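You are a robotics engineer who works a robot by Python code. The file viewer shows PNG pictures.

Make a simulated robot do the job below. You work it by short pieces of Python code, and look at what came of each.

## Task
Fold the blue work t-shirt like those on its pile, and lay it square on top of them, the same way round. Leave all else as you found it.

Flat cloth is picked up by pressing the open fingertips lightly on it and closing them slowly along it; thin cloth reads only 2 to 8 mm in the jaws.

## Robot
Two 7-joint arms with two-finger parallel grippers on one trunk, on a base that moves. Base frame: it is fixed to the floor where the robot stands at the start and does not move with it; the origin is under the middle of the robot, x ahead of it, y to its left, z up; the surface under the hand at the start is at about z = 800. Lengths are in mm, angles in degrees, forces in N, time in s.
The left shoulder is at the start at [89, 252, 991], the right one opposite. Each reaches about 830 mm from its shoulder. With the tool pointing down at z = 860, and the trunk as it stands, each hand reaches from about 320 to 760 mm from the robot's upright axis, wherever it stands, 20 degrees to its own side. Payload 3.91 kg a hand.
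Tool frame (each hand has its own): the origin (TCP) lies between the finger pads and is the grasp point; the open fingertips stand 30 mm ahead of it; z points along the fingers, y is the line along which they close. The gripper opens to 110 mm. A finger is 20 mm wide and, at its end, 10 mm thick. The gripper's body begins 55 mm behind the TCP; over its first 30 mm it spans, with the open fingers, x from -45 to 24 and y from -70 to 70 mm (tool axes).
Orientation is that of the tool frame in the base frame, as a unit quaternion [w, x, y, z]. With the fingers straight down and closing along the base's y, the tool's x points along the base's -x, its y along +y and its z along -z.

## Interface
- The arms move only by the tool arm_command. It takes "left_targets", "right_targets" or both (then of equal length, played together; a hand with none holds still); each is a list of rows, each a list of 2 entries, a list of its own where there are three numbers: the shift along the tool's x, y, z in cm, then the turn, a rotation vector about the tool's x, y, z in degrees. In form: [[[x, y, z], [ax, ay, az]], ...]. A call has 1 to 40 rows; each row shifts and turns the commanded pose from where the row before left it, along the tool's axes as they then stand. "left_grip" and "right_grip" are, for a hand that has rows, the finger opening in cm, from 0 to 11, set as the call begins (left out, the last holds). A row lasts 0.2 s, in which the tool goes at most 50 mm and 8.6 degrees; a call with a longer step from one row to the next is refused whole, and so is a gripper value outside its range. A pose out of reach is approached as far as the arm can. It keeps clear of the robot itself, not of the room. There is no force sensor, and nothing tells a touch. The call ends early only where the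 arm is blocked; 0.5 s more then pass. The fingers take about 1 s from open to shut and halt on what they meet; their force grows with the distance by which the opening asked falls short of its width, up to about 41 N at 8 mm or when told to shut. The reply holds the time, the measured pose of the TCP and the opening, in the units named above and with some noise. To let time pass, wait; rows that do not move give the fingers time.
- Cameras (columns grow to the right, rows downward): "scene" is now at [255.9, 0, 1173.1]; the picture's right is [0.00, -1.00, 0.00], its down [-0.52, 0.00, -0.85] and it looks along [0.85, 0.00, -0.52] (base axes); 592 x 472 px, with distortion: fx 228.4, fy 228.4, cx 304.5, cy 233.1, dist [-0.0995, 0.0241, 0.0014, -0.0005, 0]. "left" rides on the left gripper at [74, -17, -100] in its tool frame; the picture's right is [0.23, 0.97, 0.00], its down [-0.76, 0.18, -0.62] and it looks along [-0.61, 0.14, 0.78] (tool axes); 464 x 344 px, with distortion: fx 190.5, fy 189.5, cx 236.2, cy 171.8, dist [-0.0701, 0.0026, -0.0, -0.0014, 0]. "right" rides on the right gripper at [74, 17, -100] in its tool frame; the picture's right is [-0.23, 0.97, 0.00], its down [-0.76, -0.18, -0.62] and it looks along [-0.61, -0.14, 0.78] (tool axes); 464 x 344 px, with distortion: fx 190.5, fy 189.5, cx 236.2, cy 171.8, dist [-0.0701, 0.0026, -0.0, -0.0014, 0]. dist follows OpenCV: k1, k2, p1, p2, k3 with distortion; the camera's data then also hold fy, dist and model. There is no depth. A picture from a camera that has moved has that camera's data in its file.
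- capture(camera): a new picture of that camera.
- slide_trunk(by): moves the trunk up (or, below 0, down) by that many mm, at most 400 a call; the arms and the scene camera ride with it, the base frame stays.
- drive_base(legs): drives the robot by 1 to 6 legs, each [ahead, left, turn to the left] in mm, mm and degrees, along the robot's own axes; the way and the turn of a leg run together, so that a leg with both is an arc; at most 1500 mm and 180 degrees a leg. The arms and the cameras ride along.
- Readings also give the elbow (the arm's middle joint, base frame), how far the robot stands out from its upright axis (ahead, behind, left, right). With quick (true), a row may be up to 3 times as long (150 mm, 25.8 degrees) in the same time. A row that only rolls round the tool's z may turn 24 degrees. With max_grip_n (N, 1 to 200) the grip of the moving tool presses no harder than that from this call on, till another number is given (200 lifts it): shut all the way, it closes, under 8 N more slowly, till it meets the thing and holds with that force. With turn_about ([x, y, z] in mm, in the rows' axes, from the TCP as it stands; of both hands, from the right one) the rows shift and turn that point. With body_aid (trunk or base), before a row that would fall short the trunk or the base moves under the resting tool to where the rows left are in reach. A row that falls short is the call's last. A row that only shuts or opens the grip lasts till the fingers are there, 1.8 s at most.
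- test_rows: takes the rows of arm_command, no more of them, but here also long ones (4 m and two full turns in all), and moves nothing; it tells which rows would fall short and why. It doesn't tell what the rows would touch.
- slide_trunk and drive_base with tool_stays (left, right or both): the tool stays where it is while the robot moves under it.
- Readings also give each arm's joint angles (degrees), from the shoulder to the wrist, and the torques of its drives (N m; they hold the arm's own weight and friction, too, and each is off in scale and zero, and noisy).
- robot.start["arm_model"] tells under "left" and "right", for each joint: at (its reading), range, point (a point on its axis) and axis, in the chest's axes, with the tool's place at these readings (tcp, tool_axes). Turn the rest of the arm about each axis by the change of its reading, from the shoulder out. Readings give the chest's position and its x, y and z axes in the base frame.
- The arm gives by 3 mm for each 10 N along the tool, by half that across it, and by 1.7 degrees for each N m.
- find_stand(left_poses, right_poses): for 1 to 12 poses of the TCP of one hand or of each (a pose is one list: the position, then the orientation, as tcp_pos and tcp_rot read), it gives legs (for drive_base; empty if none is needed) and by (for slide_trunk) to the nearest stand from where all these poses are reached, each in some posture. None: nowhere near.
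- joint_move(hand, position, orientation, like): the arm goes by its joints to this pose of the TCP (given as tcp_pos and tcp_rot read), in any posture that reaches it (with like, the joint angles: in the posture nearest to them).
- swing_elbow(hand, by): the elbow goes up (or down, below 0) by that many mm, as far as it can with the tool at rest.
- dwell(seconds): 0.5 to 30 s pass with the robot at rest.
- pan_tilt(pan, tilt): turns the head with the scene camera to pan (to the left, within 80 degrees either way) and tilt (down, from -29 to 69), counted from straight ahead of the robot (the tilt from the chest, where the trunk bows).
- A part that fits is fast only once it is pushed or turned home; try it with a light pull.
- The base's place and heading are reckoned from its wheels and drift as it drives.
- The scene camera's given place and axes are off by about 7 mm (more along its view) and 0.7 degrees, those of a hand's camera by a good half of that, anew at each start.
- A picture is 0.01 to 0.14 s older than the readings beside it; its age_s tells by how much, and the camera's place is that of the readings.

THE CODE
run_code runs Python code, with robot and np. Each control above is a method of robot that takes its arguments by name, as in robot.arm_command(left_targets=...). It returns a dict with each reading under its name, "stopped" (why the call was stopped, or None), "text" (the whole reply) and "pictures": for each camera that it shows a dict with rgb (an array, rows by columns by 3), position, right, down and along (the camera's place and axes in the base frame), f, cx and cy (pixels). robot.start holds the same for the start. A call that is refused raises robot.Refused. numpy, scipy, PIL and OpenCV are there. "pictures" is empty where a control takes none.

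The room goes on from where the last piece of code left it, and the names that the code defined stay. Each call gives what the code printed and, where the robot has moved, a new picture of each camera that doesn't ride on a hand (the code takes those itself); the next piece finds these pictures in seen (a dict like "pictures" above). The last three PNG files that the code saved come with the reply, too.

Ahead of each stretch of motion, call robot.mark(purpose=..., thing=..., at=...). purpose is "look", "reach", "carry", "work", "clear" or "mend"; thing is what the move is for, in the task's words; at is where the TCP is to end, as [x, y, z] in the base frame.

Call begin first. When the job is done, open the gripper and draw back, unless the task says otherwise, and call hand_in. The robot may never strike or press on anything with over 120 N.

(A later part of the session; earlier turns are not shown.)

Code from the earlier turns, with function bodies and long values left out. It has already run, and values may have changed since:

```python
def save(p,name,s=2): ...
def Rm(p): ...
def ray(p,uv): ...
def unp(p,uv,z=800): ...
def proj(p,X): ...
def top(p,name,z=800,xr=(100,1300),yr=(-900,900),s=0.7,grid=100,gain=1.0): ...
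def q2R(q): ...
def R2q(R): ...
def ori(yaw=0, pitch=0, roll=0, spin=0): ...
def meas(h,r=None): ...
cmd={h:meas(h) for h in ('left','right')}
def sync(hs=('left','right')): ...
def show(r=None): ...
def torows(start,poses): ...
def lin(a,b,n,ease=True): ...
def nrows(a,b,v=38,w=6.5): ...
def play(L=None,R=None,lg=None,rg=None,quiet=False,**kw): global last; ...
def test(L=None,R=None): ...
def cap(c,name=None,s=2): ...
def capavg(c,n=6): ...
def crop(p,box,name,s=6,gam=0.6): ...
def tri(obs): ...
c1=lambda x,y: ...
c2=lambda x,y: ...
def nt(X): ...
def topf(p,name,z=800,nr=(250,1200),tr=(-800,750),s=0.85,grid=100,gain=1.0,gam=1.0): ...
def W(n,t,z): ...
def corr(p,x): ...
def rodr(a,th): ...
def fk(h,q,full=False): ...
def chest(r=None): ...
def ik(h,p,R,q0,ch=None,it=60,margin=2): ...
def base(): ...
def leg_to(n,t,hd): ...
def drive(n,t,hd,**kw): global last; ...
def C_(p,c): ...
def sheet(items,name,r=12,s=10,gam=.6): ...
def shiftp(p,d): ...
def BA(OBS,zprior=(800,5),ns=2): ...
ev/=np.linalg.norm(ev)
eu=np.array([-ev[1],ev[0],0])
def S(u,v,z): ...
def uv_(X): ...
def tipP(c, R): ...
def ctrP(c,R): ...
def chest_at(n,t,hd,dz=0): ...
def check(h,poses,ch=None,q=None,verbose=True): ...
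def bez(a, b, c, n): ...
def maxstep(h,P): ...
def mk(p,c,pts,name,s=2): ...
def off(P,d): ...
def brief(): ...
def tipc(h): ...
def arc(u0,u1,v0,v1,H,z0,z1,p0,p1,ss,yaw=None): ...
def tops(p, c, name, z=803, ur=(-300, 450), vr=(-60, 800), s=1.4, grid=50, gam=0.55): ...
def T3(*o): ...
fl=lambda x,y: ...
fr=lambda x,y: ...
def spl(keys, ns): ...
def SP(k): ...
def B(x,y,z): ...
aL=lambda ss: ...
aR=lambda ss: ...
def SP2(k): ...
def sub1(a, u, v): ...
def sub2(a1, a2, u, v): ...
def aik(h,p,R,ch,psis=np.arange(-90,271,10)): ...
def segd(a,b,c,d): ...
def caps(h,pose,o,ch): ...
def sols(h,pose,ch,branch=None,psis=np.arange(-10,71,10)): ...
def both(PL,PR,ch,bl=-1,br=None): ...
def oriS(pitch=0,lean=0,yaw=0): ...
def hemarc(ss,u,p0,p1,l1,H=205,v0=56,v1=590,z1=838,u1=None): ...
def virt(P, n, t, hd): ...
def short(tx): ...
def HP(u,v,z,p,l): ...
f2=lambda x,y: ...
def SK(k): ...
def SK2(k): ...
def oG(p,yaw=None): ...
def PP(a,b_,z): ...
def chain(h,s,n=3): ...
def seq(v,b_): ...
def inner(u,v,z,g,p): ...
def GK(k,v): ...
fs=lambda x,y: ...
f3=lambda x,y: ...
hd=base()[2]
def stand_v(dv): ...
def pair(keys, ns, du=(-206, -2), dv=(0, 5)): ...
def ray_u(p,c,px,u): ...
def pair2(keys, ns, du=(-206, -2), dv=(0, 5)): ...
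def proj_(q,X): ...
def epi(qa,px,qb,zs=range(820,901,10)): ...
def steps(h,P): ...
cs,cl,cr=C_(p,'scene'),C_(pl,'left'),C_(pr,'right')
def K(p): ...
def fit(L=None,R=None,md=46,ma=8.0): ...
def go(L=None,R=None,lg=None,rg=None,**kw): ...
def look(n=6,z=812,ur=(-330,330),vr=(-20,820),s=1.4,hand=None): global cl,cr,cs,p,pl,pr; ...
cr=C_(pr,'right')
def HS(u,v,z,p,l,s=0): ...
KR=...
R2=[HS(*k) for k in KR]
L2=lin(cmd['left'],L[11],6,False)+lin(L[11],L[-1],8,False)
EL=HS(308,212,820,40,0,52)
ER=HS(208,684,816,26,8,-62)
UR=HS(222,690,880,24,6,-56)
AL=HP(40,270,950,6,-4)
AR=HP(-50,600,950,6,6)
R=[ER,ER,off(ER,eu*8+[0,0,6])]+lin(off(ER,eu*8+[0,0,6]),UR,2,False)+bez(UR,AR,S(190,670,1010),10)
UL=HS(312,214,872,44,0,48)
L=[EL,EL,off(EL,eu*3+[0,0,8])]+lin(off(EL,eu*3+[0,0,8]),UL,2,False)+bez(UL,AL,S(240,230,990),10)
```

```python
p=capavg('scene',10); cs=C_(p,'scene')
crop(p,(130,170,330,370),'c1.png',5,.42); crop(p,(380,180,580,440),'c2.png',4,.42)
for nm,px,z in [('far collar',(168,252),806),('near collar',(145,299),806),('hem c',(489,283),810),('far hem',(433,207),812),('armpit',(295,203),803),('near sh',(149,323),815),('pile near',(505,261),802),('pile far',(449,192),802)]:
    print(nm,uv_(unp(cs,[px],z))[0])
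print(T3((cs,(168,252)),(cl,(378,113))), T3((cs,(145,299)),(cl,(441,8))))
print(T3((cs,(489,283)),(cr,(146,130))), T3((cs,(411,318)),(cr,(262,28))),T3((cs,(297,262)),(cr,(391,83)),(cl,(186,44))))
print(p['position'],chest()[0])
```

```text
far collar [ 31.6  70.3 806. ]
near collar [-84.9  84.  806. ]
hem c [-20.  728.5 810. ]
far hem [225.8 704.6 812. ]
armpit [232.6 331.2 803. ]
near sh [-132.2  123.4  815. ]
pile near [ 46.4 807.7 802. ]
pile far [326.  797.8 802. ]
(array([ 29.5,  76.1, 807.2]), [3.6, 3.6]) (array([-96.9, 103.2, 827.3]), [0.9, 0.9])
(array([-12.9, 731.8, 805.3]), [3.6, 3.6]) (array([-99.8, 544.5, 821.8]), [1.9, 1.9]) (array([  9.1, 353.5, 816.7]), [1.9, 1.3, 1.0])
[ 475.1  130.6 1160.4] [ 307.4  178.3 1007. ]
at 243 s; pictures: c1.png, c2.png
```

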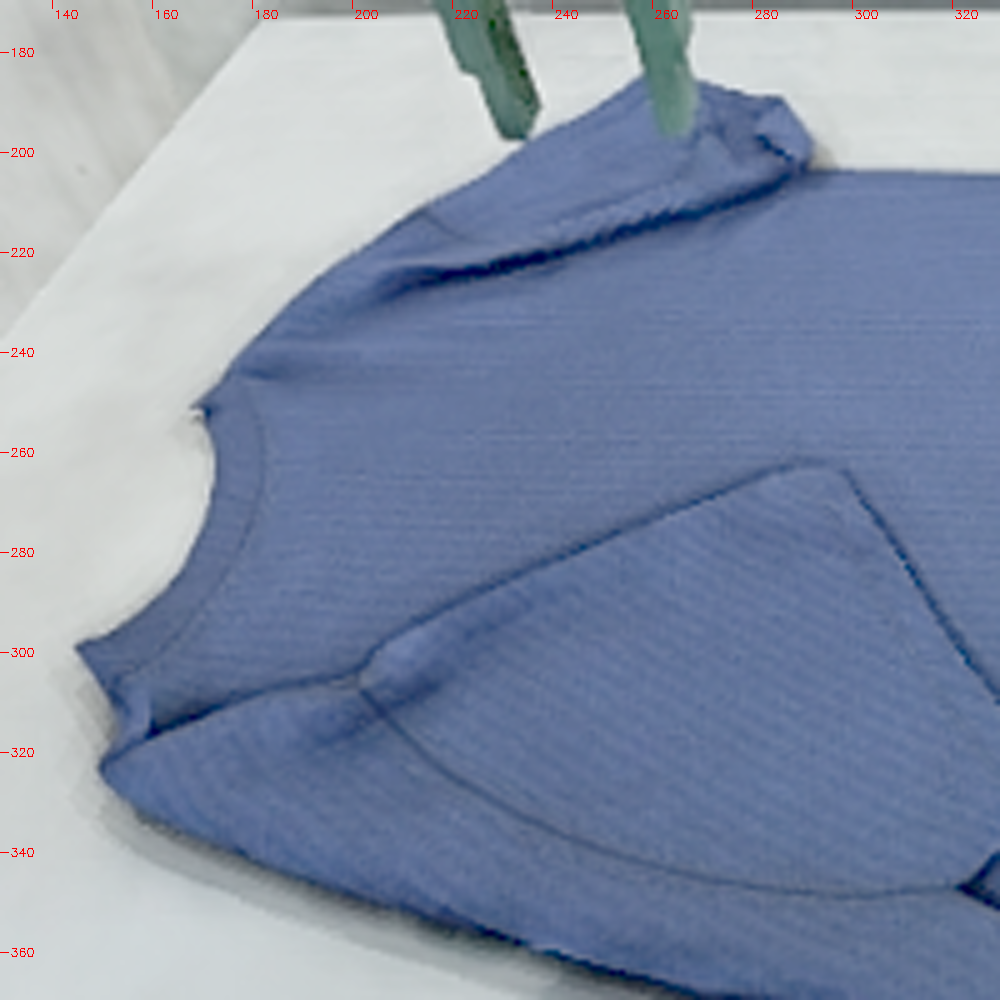

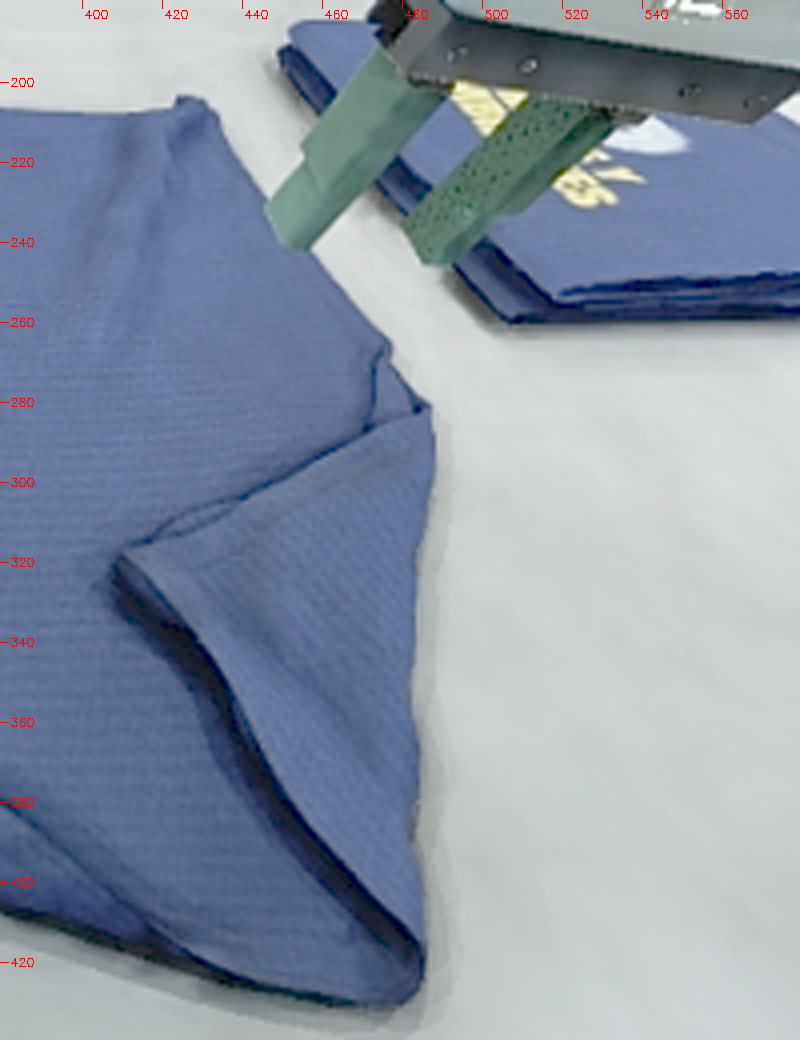

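```python
names=[k for k,v in globals().items() if isinstance(v,dict) and 'rgb' in v]
print([(k,globals()[k]['rgb'].shape[1],np.round(globals()[k]['position'])) for k in names])
p0=robot.start['pictures']['scene']
_=tops(p0,'scene','t0.png',803,(-420,420),(-60,820),1.2,gam=.45)
_=tops(p,'scene','t1.png',804,(-420,420),(-60,820),1.2,gam=.45)
```

```text
[('p', 592, array([ 475.,  131., 1160.])), ('ps1', 592, array([ 238.,  -46., 1159.])), ('pr1', 464, array([ 442., -462., 1149.])), ('ps0', 592, array([ 256.,    0., 1173.])), ('pr0', 464, array([ 270., -110., 1134.])), ('pl0', 464, array([ 401.,  181., 1061.])), ('ps2', 592, array([ 257.,  218., 1156.])), ('pl2', 464, array([ 454.,  348., 1060.])), ('pr2', 464, array([ 312., -278., 1148.])), ('pp', 464, array([ 448., -459., 1149.])), ('pl3', 464, array([ 370.,  -39., 1015.])), ('pr3', 464, array([ 590.,  -85., 1031.])), ('ps3', 592, array([ 272.,   40., 1159.])), ('sc', 592, array([ 267.,   45., 1157.])), ('lc', 464, array([ 368., -106., 1000.])), ('rc', 464, array([ 570., -145., 1014.])), ('ps4', 592, array([ 500.,  277., 1156.])), ('ps5', 592, array([ 437.,  -10., 1159.])), ('ps6', 592, array([ 272.,   40., 1159.])), ('pl', 464, array([ 725.,  158., 1071.])), ('pr', 464, array([ 537., -112., 1071.])), ('cs', 592, array([ 470.,  135., 1158.])), ('cl', 464, array([ 725.,  158., 1070.])), ('cr', 464, array([ 539., -116., 1070.]))]
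at 243 s; pictures: t0.png, t1.png
```

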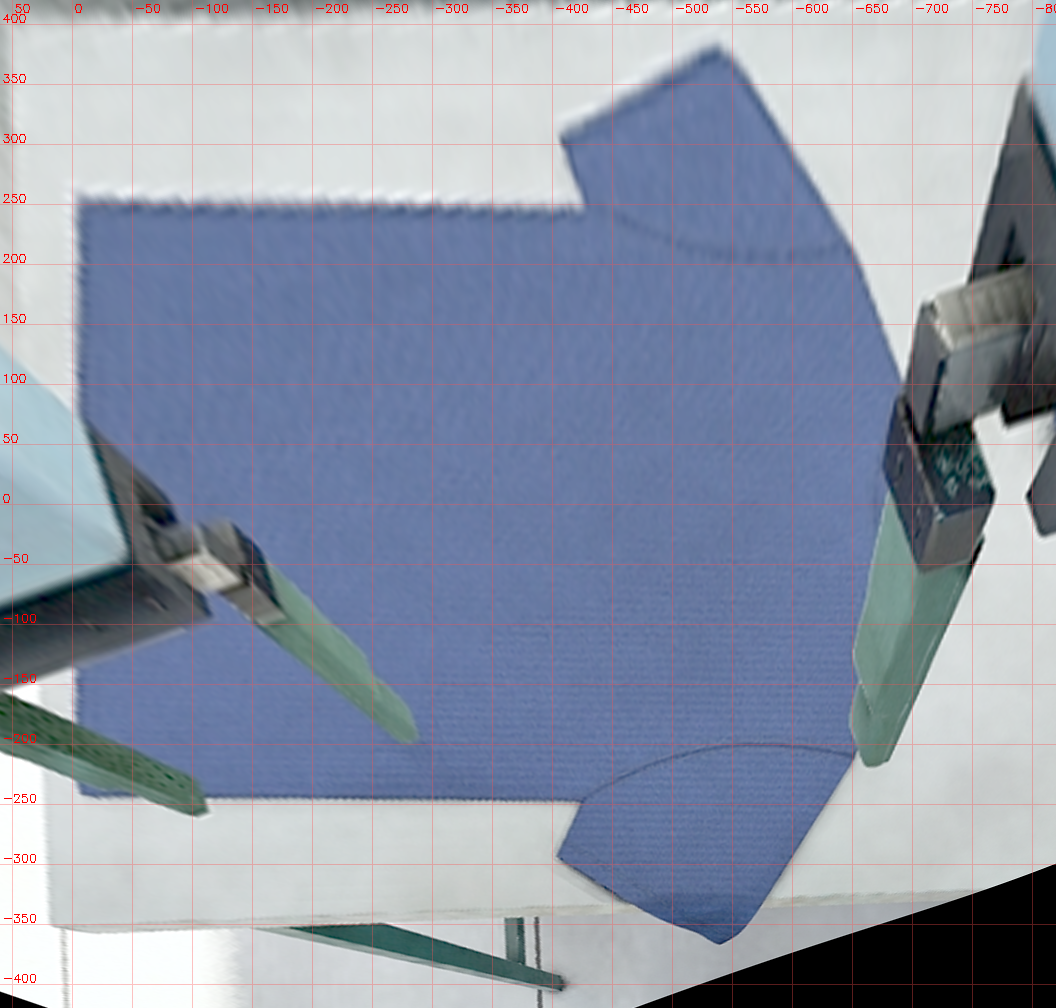

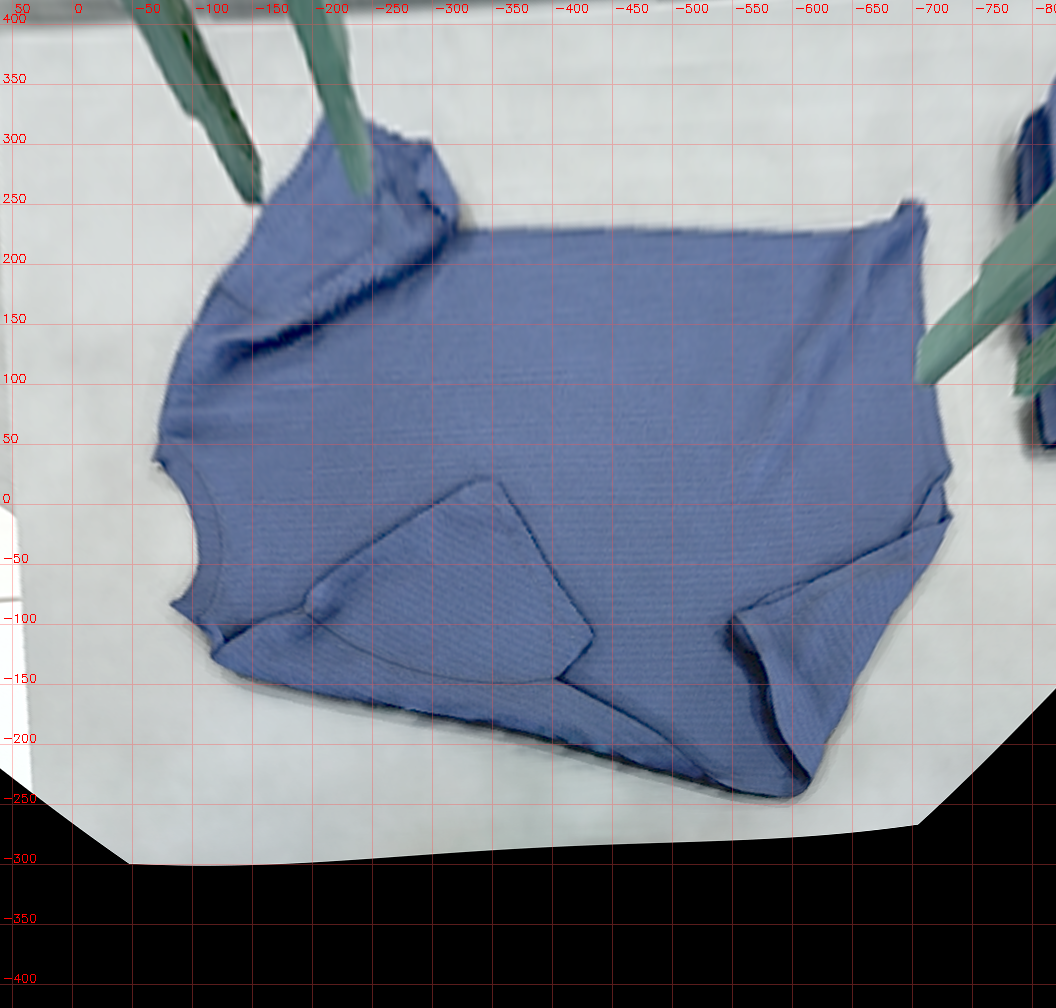

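```python
robot.mark(purpose='reach',thing='near sleeve and near hem corner of the blue work t-shirt',at=list(map(float,S(-45,270,980))))
drive(88,262,hd); sync(); print(tipc('left'),tipc('right'))
look(z=810,ur=(-300,380),hand='both')
```

```text
leg [-82.1, 4.6, 0.0] took 1.299999999999983 base nt [[ 89.5 261.1   0. ]] -16.2
t 244.1 stopped None base [161.2, 224.1, -16.2] chest [228.3, 206.3, 1007.6] out [606.0, 321.0, 436.0, 572.0] trunk [-254.0, 260.0]
  left [730.1 166.1 981. ] err [-2.1  2.   1.2] rot err 0.2 grip 44.3 q [152.4, 24.9, -98.3, 85.8, 110.8, -88.0, 56.4] elb [620.0, 474.8, 1130.2] tq [17.45, -0.17, 5.84, -3.2, -0.06, 0.06, 0.08]
  right [ 535.4 -119.6  979.6] err [-0.2  2.4 -0.1] rot err 0.4 grip 44.4 q [148.5, 54.5, -85.4, 116.7, -70.9, 96.1, -112.1] elb [297.4, -341.9, 1081.3] tq [15.13, -1.95, 7.67, -1.82, -0.03, -0.36, 0.23]
[-43.  270.7 951.2] [-132.   599.4  949.9]
at 244 s; pictures: scene, t1.png, cl.png, cr.png
```

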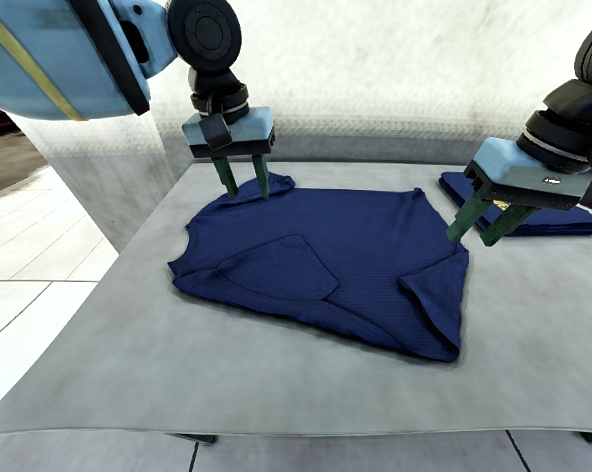

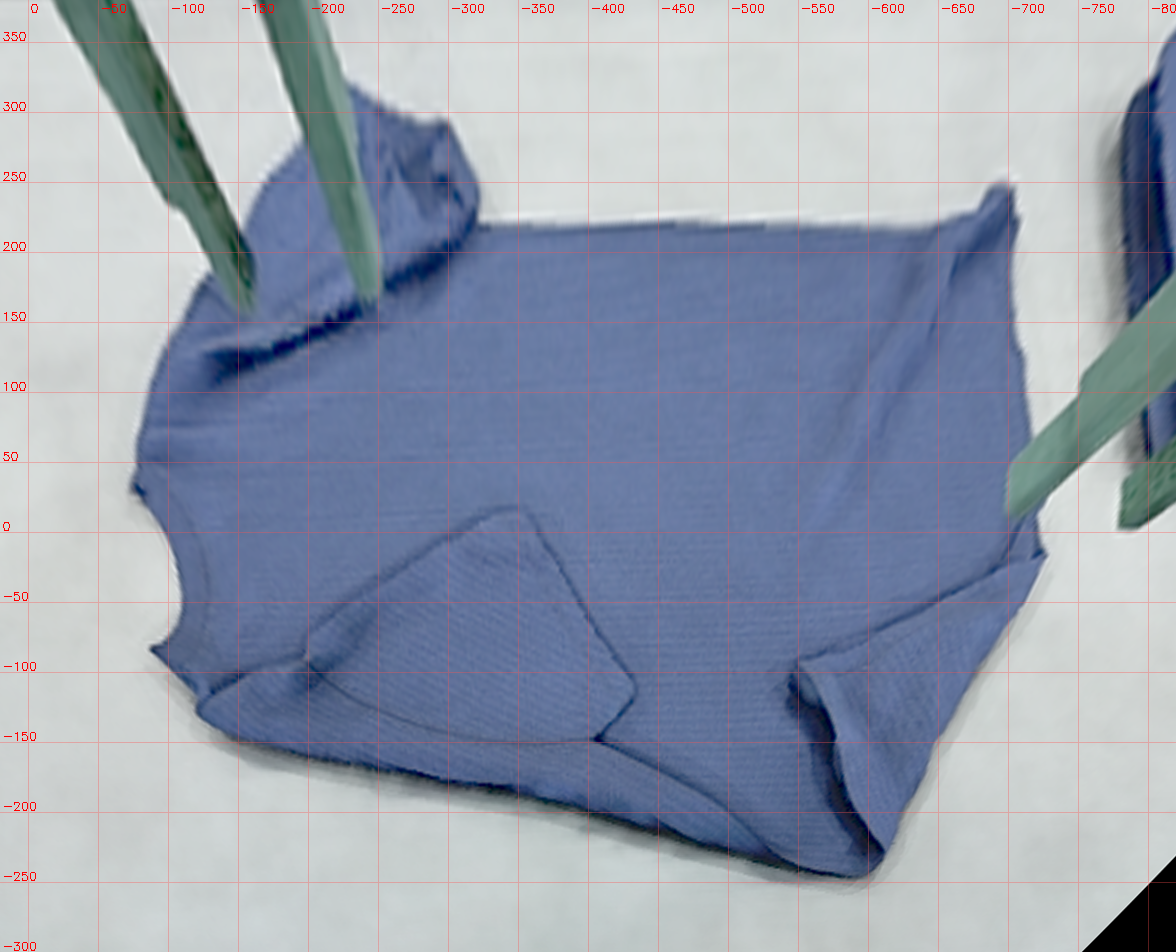

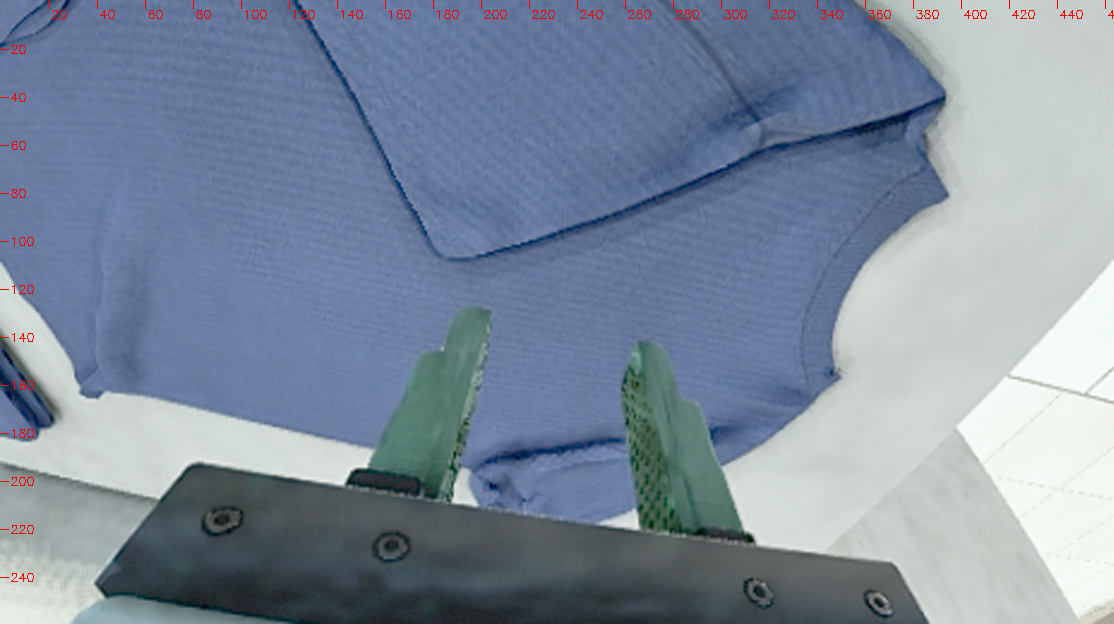

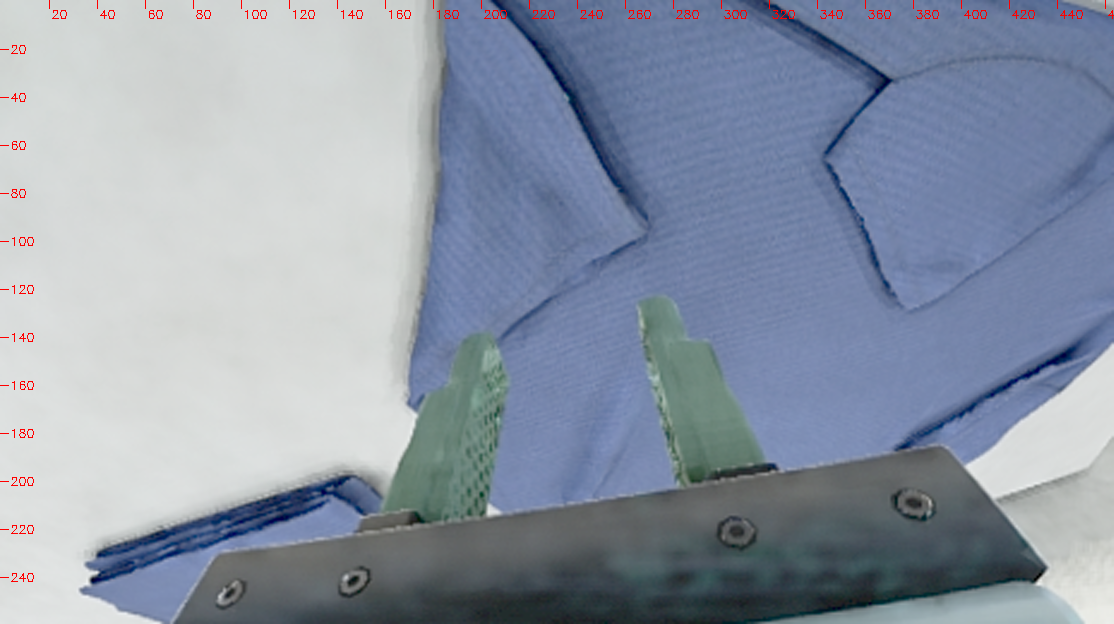

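```python
print('corner',T3((cs,(397,279)),(cr,(269,95))))
print('sleeve corner',T3((cs,(301,235)),(cr,(378,129)),(cl,(186,108))))
print(uv_(unp(cl,[(205,105),(225,100),(250,91)],812)))
print(uv_(unp(cr,[(262,86),(255,75),(245,55)],820)))
nL=np.array([0.81,-0.59])
GL=HS(-2,320,806,0,0,-54); GR=HS(-114,556,807,0,-3,10)
KL1=spl([(-19,332,806,0,0,-54),(-65,318,895,4,0,-50),(-180,285,955,6,0,-42),(-285,266,915,-4,0,-34),(-338,260,850,-16,0,-30)],[3,4,4,3])
KR1=spl([(-110,576,807,0,-3,10),(-122,600,870,0,0,0),(-165,665,905,0,6,-25),(-220,722,872,0,8,-50),(-248,742,828,0,8,-65)],[3,4,4,3])
KL2=spl([(-338,260,850,-16,0,-30),(-285,262,925,-8,0,-30),(-175,266,965,-4,0,-31),(-55,270,920,-10,0,-31),(28,272,838,-16,0,-31)],[3,4,4,4])
KR2=spl([(-248,742,828,0,8,-65),(-225,742,862,0,6,-72),(-172,740,878,-8,4,-80),(-118,738,858,-22,2,-85),(-86,736,828,-32,0,-85)],[3,4,4,4])
La=bez(cmd['left'],off(GL,[0,0,22]),S(-2,320,920),7); Ra=bez(cmd['right'],off(GR,[0,0,30]),S(-114,556,920),7)
L1=[HS(*k) for k in KL1]; R1=[HS(*k) for k in KR1]; L2=[HS(*k) for k in KL2]; R2=[HS(*k) for k in KR2]
print(test(La+[GL]+L1+L2,Ra+[GR]+R1+R2)[:700])
```

```text
corner (array([-101.1,  543.4,  815.2]), [1.1, 1.1])
sleeve corner (array([  9.8, 352.5, 815.5]), [4.2, 1.8, 2.9])
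[[ 5.000e-01  3.230e+02  8.120e+02]
 [-1.410e+01  2.958e+02  8.120e+02]
 [-3.510e+01  2.648e+02  8.120e+02]]
[[-116.7  551.9  820. ]
 [-132.8  559.   820. ]
 [-158.4  567.2  820. ]]
left hand would fall short: row 21, 22, 23 (row 21: the arm would meet the robot's body; short by 23.0 mm and 4.0 degrees; another posture of the arm reaches the last pose; with body_aid the robot looks for a place from which the rows are in reach)
at 244 s; pictures: scene
```

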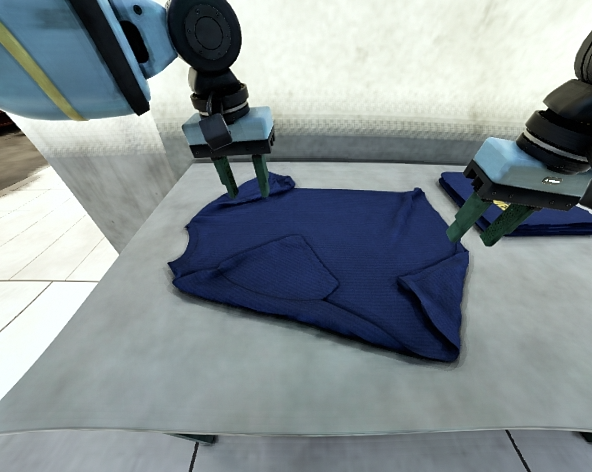

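```python
def mk(pm,lm,um):
    KL1=spl([(-19,332,806,0,0,-54),(-65,318,895,2,-3,-50),(-180,285,955,-3,-8,-42),(-280,266,915,pm+10,lm+3,-34),(um,260,850,pm,lm,-30)],[3,4,4,3])
    KL2=spl([(um,260,850,pm,lm,-30),(-280,262,925,pm+10,lm+3,-30),(-175,266,965,-8,-8,-31),(-55,270,920,-12,-3,-31),(28,272,838,-16,0,-31)],[3,4,4,4])
    return [HS(*k) for k in KL1],[HS(*k) for k in KL2]
for a in [(-28,-10,-338),(-25,-20,-338),(-35,-15,-345),(-25,-10,-320)]:
    L1,L2=mk(*a); print(a,test(La+[GL]+L1+L2,Ra+[GR]+R1+R2)[:200])
```

```text
(-28, -10, -338) every row is in reach
(-25, -20, -338) every row is in reach
(-35, -15, -345) every row is in reach
(-25, -10, -320) every row is in reach
at 244 s; pictures: scene
```

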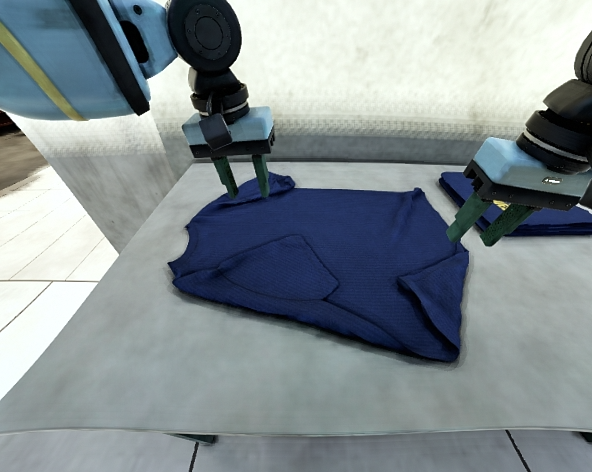

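```python
L1,L2=mk(-30,-12,-342)
GL=HS(-5,323,805.3,0,0,-54); GR=HS(-114,556,806,0,-3,10)
La=bez(cmd['left'],off(GL,[0,0,22]),S(-5,323,920),7); Ra=bez(cmd['right'],off(GR,[0,0,30]),S(-114,556,920),7)
robot.mark(purpose='reach',thing='near sleeve and near hem corner of the blue work t-shirt',at=list(map(float,GL[0])))
go(La+lin(La[-1],GL,2),Ra+lin(Ra[-1],GR,2)); print(tipc('left'),tipc('right'))
dl=-(0.81*eu-0.59*ev); dr=0.17*eu+0.985*ev
ss=[8,16,20,21,21]
go([off(GL,dl*s) for s in ss],[off(GR,dr*s) for s in ss],0,0); print(tipc('left'),tipc('right'))
pl=capavg('left',3); crop(pl,(100,0,400,230),'c2.png',3,.42); pr=capavg('right',3); crop(pr,(100,0,400,230),'c3.png',3,.42)
```

```text
t 247.9 | left z 835.8 err [ 0.1 -2.2  0.5] grip 44.3 tq [18.92, 0.33, 5.61, -2.38, -0.01, -0.09] | right z 834.1 err [-1.3  0.3 -1.9] grip 44.4 tq [15.68, -0.25, 7.37, -0.07, 0.18, -0.22]
[ -4.1 325.  805.8] [-115.1  556.2  804.1]
t 249.1 | left z 834.9 err [ 1.7 -1.  -0.4] grip 2.1 tq [18.16, 0.25, 5.47, -1.76, 0.13, -0.13] | right z 835.3 err [-0.9 -0.2 -0.7] grip 3.6 tq [16.3, 0.06, 6.83, -0.08, -0.01, 0.12]
[-20.1 335.9 804.9] [-111.   577.2  805.3]
at 249 s; pictures: scene, c2.png, c3.png
```

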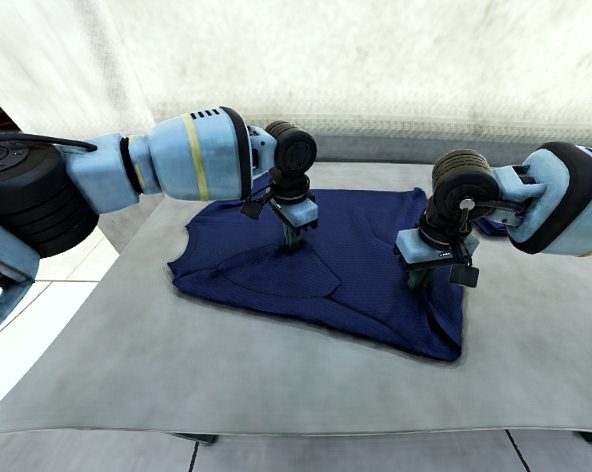

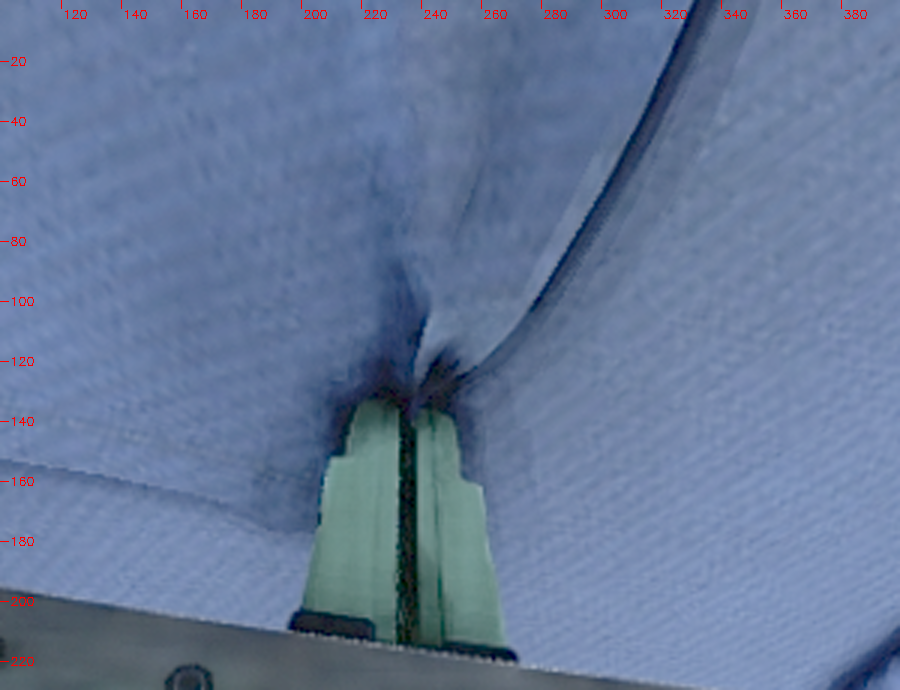

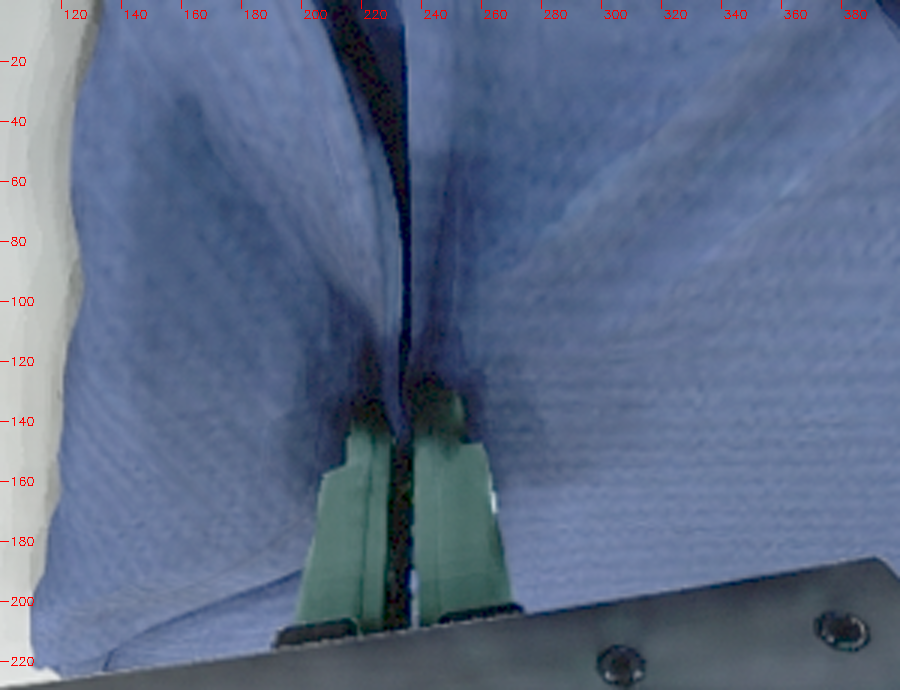

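```python
robot.mark(purpose='mend',thing='near hem corner of the blue work t-shirt',at=list(map(float,GR[0])))
go(R=[off(GR,dr*s+[0,0,-1]) for s in (14,6,2,0)]+[off(GR,[0,0,4.5])]*2,rg=4.4); print(tipc('right'))
pr=capavg('right',3); crop(pr,(100,0,400,230),'c2.png',3,.42)
G2=off(GR,[0,0,4])
go(R=[off(G2,dr*s) for s in ss],rg=0); print(tipc('right'))
pr=capavg('right',3); crop(pr,(100,0,400,230),'c3.png',3,.42)
```

```text
t 250.7 | left z 834.8 err [ 1.7 -1.2 -0.5] grip 2.1 tq [18.09, 1.21, 5.38, -1.92, 0.02, -0.02] | right z 838.7 err [ 0.  -0.6 -1.8] grip 43.8 tq [17.45, -0.01, 8.9, -0.44, 0.03, -0.08]
[-113.9  556.7  808.7]
t 251.8 | left z 834.8 err [ 1.7 -1.1 -0.5] grip 2.1 tq [18.4, 0.53, 5.34, -2.09, 0.05, -0.11] | right z 838.5 err [-0.4  1.2 -1.5] grip 3.3 tq [17.93, -0.1, 8.39, 0.03, 0.06, -0.07]
[-111.3  575.8  808.5]
at 252 s; pictures: scene, c2.png, c3.png
```

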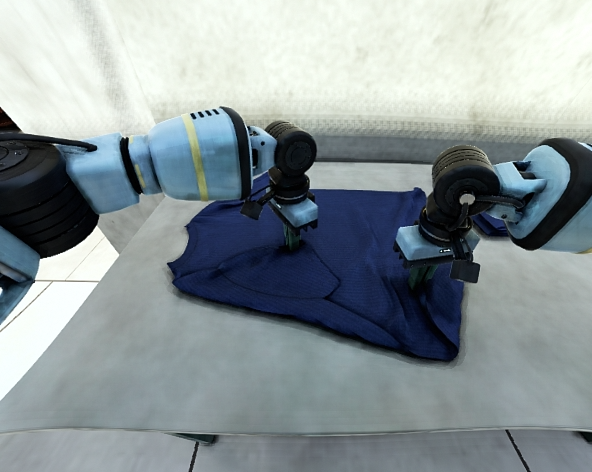

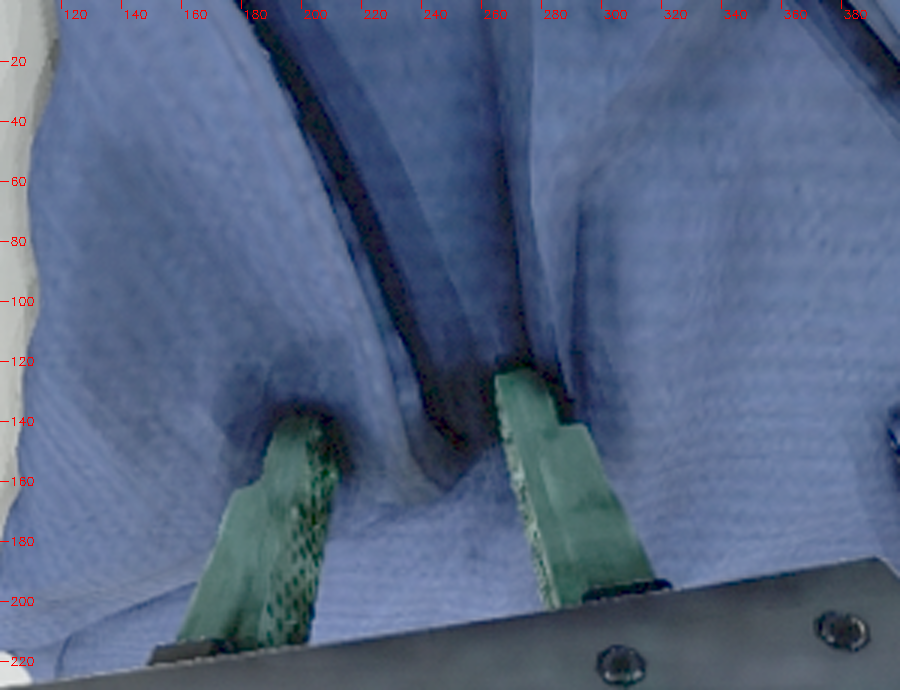

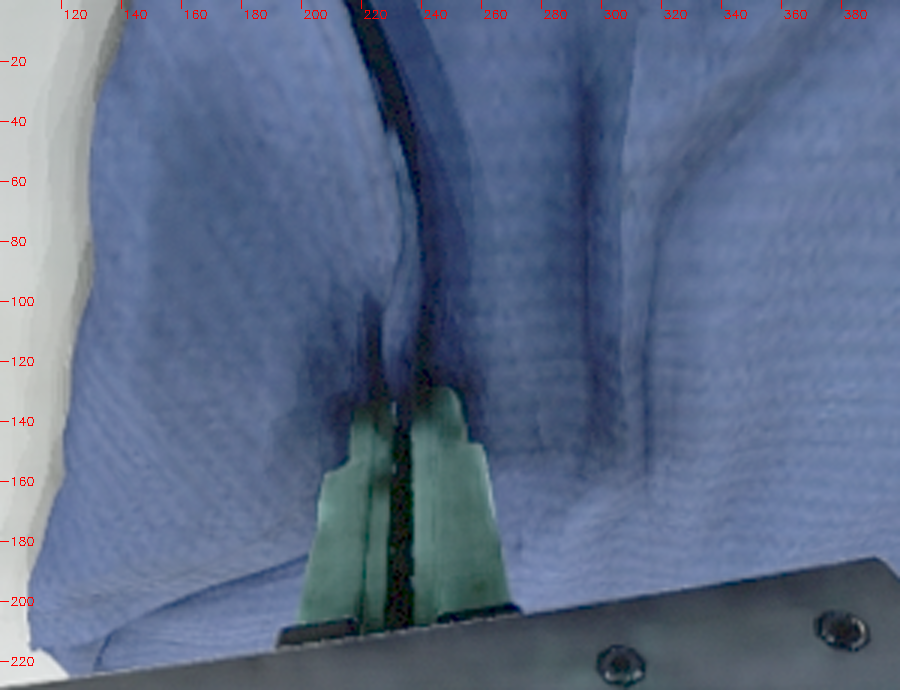

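```python
robot.mark(purpose='mend',thing='near side of the blue work t-shirt',at=list(map(float,R1[-1][0])))
go(L1,R1); look(z=808,ur=(-380,380),s=1.3,hand='both')
```

```text
t 255.2 | left z 875.0 err [ 0.6  1.5 -0.4] grip 2.1 tq [12.13, -0.47, 4.87, -1.68, 0.66, -0.04] | right z 856.9 err [-0.7  0.1 -0.8] grip 3.3 tq [7.12, -2.69, 6.77, -0.91, 0.26, -0.14]
at 256 s; pictures: scene, t1.png, cl.png, cr.png
```

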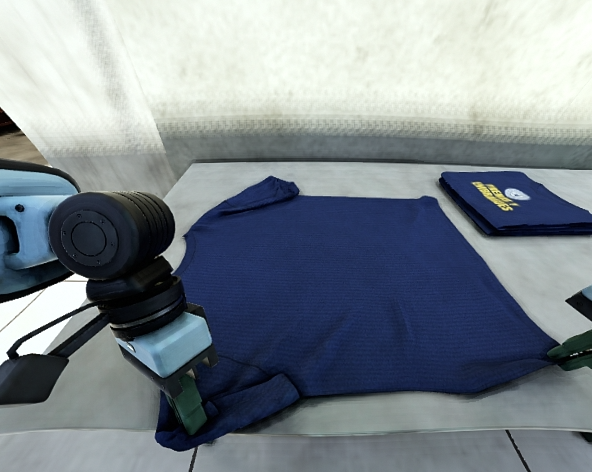

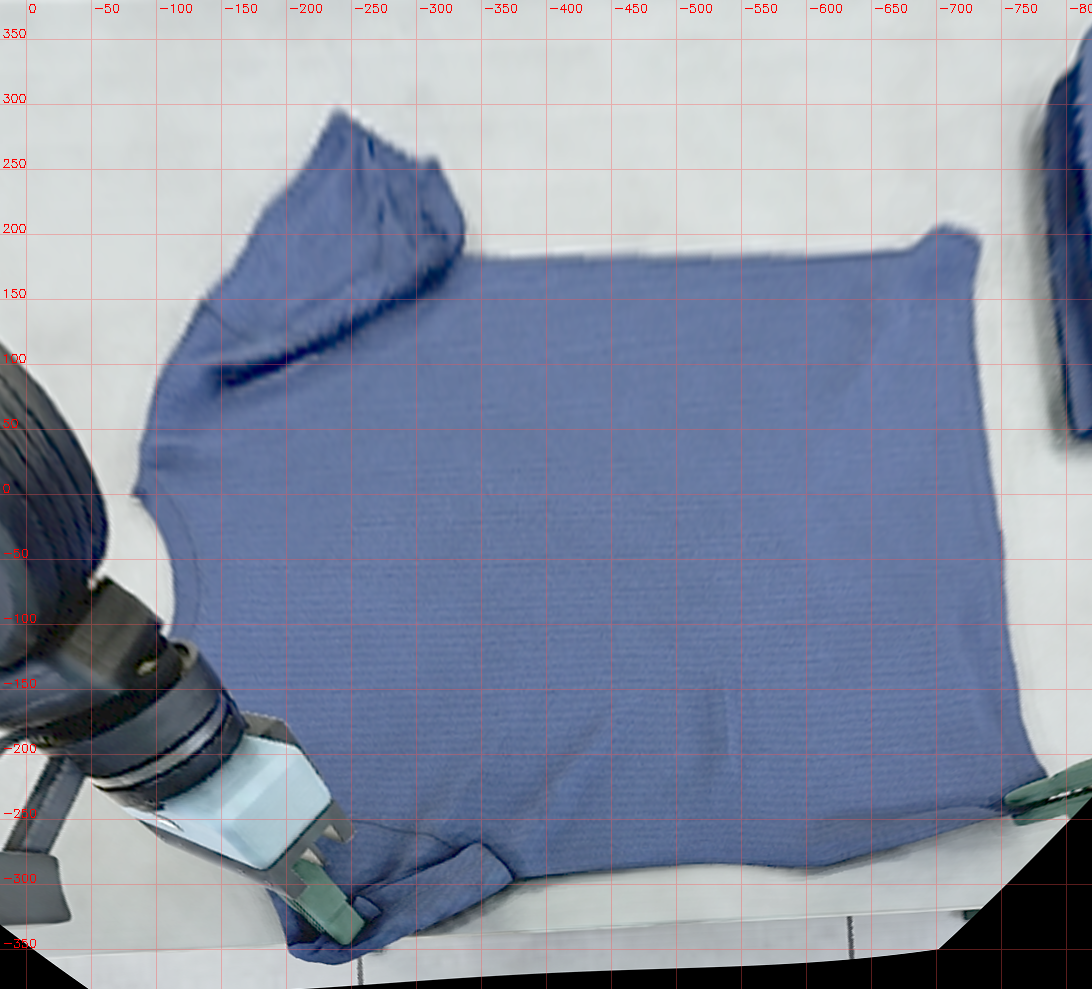

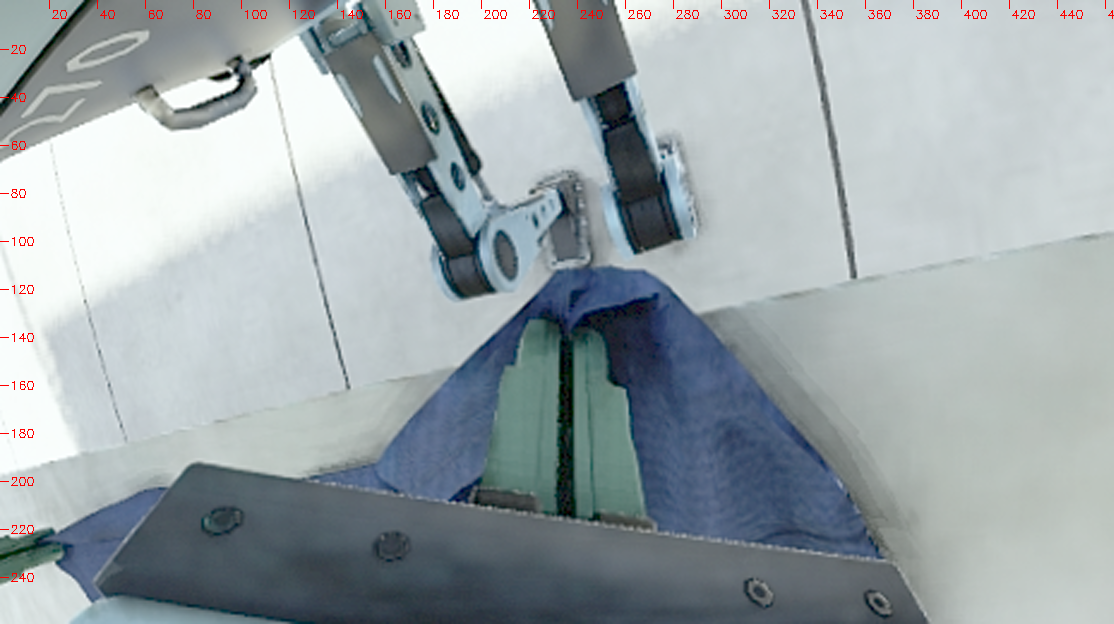

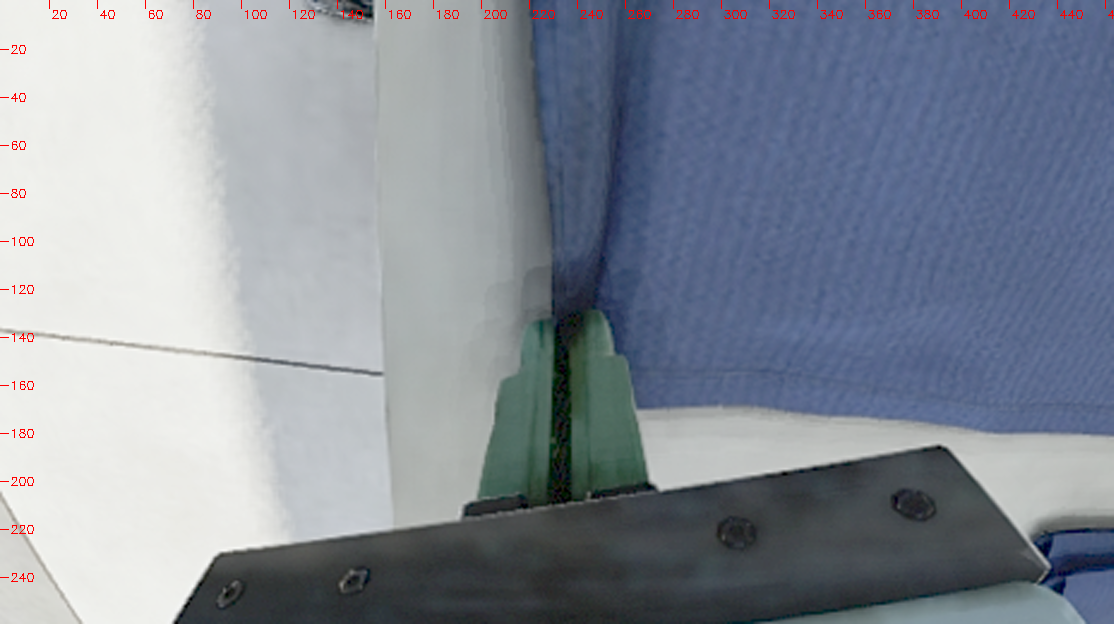

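```python
KL2=spl([(-342,260,850,-30,-12,-30),(-298,264,925,-22,-9,-30),(-203,268,962,-10,-8,-31),(-88,272,922,-14,-3,-31),(-2,275,838,-22,0,-31)],[3,4,4,4])
KR2=spl([(-248,742,828,0,8,-65),(-232,741,858,0,6,-72),(-195,740,872,-8,4,-80),(-148,739,855,-22,2,-85),(-116,738,826,-34,0,-85)],[3,4,4,4])
L2=[HS(*k) for k in KL2]; R2=[HS(*k) for k in KR2]
robot.mark(purpose='work',thing='blue work t-shirt, fold the near side in',at=list(map(float,L2[-1][0])))
go(L2,R2); look(z=810,ur=(-330,330),s=1.4,hand='both')
```

```text
t 259.6 | left z 864.3 err [-0.  -2.4 -1.5] grip 2.1 tq [21.39, 1.22, 3.54, -1.96, 0.18, -0.37] | right z 851.5 err [ 0.  -0.   0.6] grip 3.1 tq [17.89, -2.33, 7.67, -0.7, 0.3, 0.4]
at 260 s; pictures: scene, t1.png, cl.png, cr.png
```

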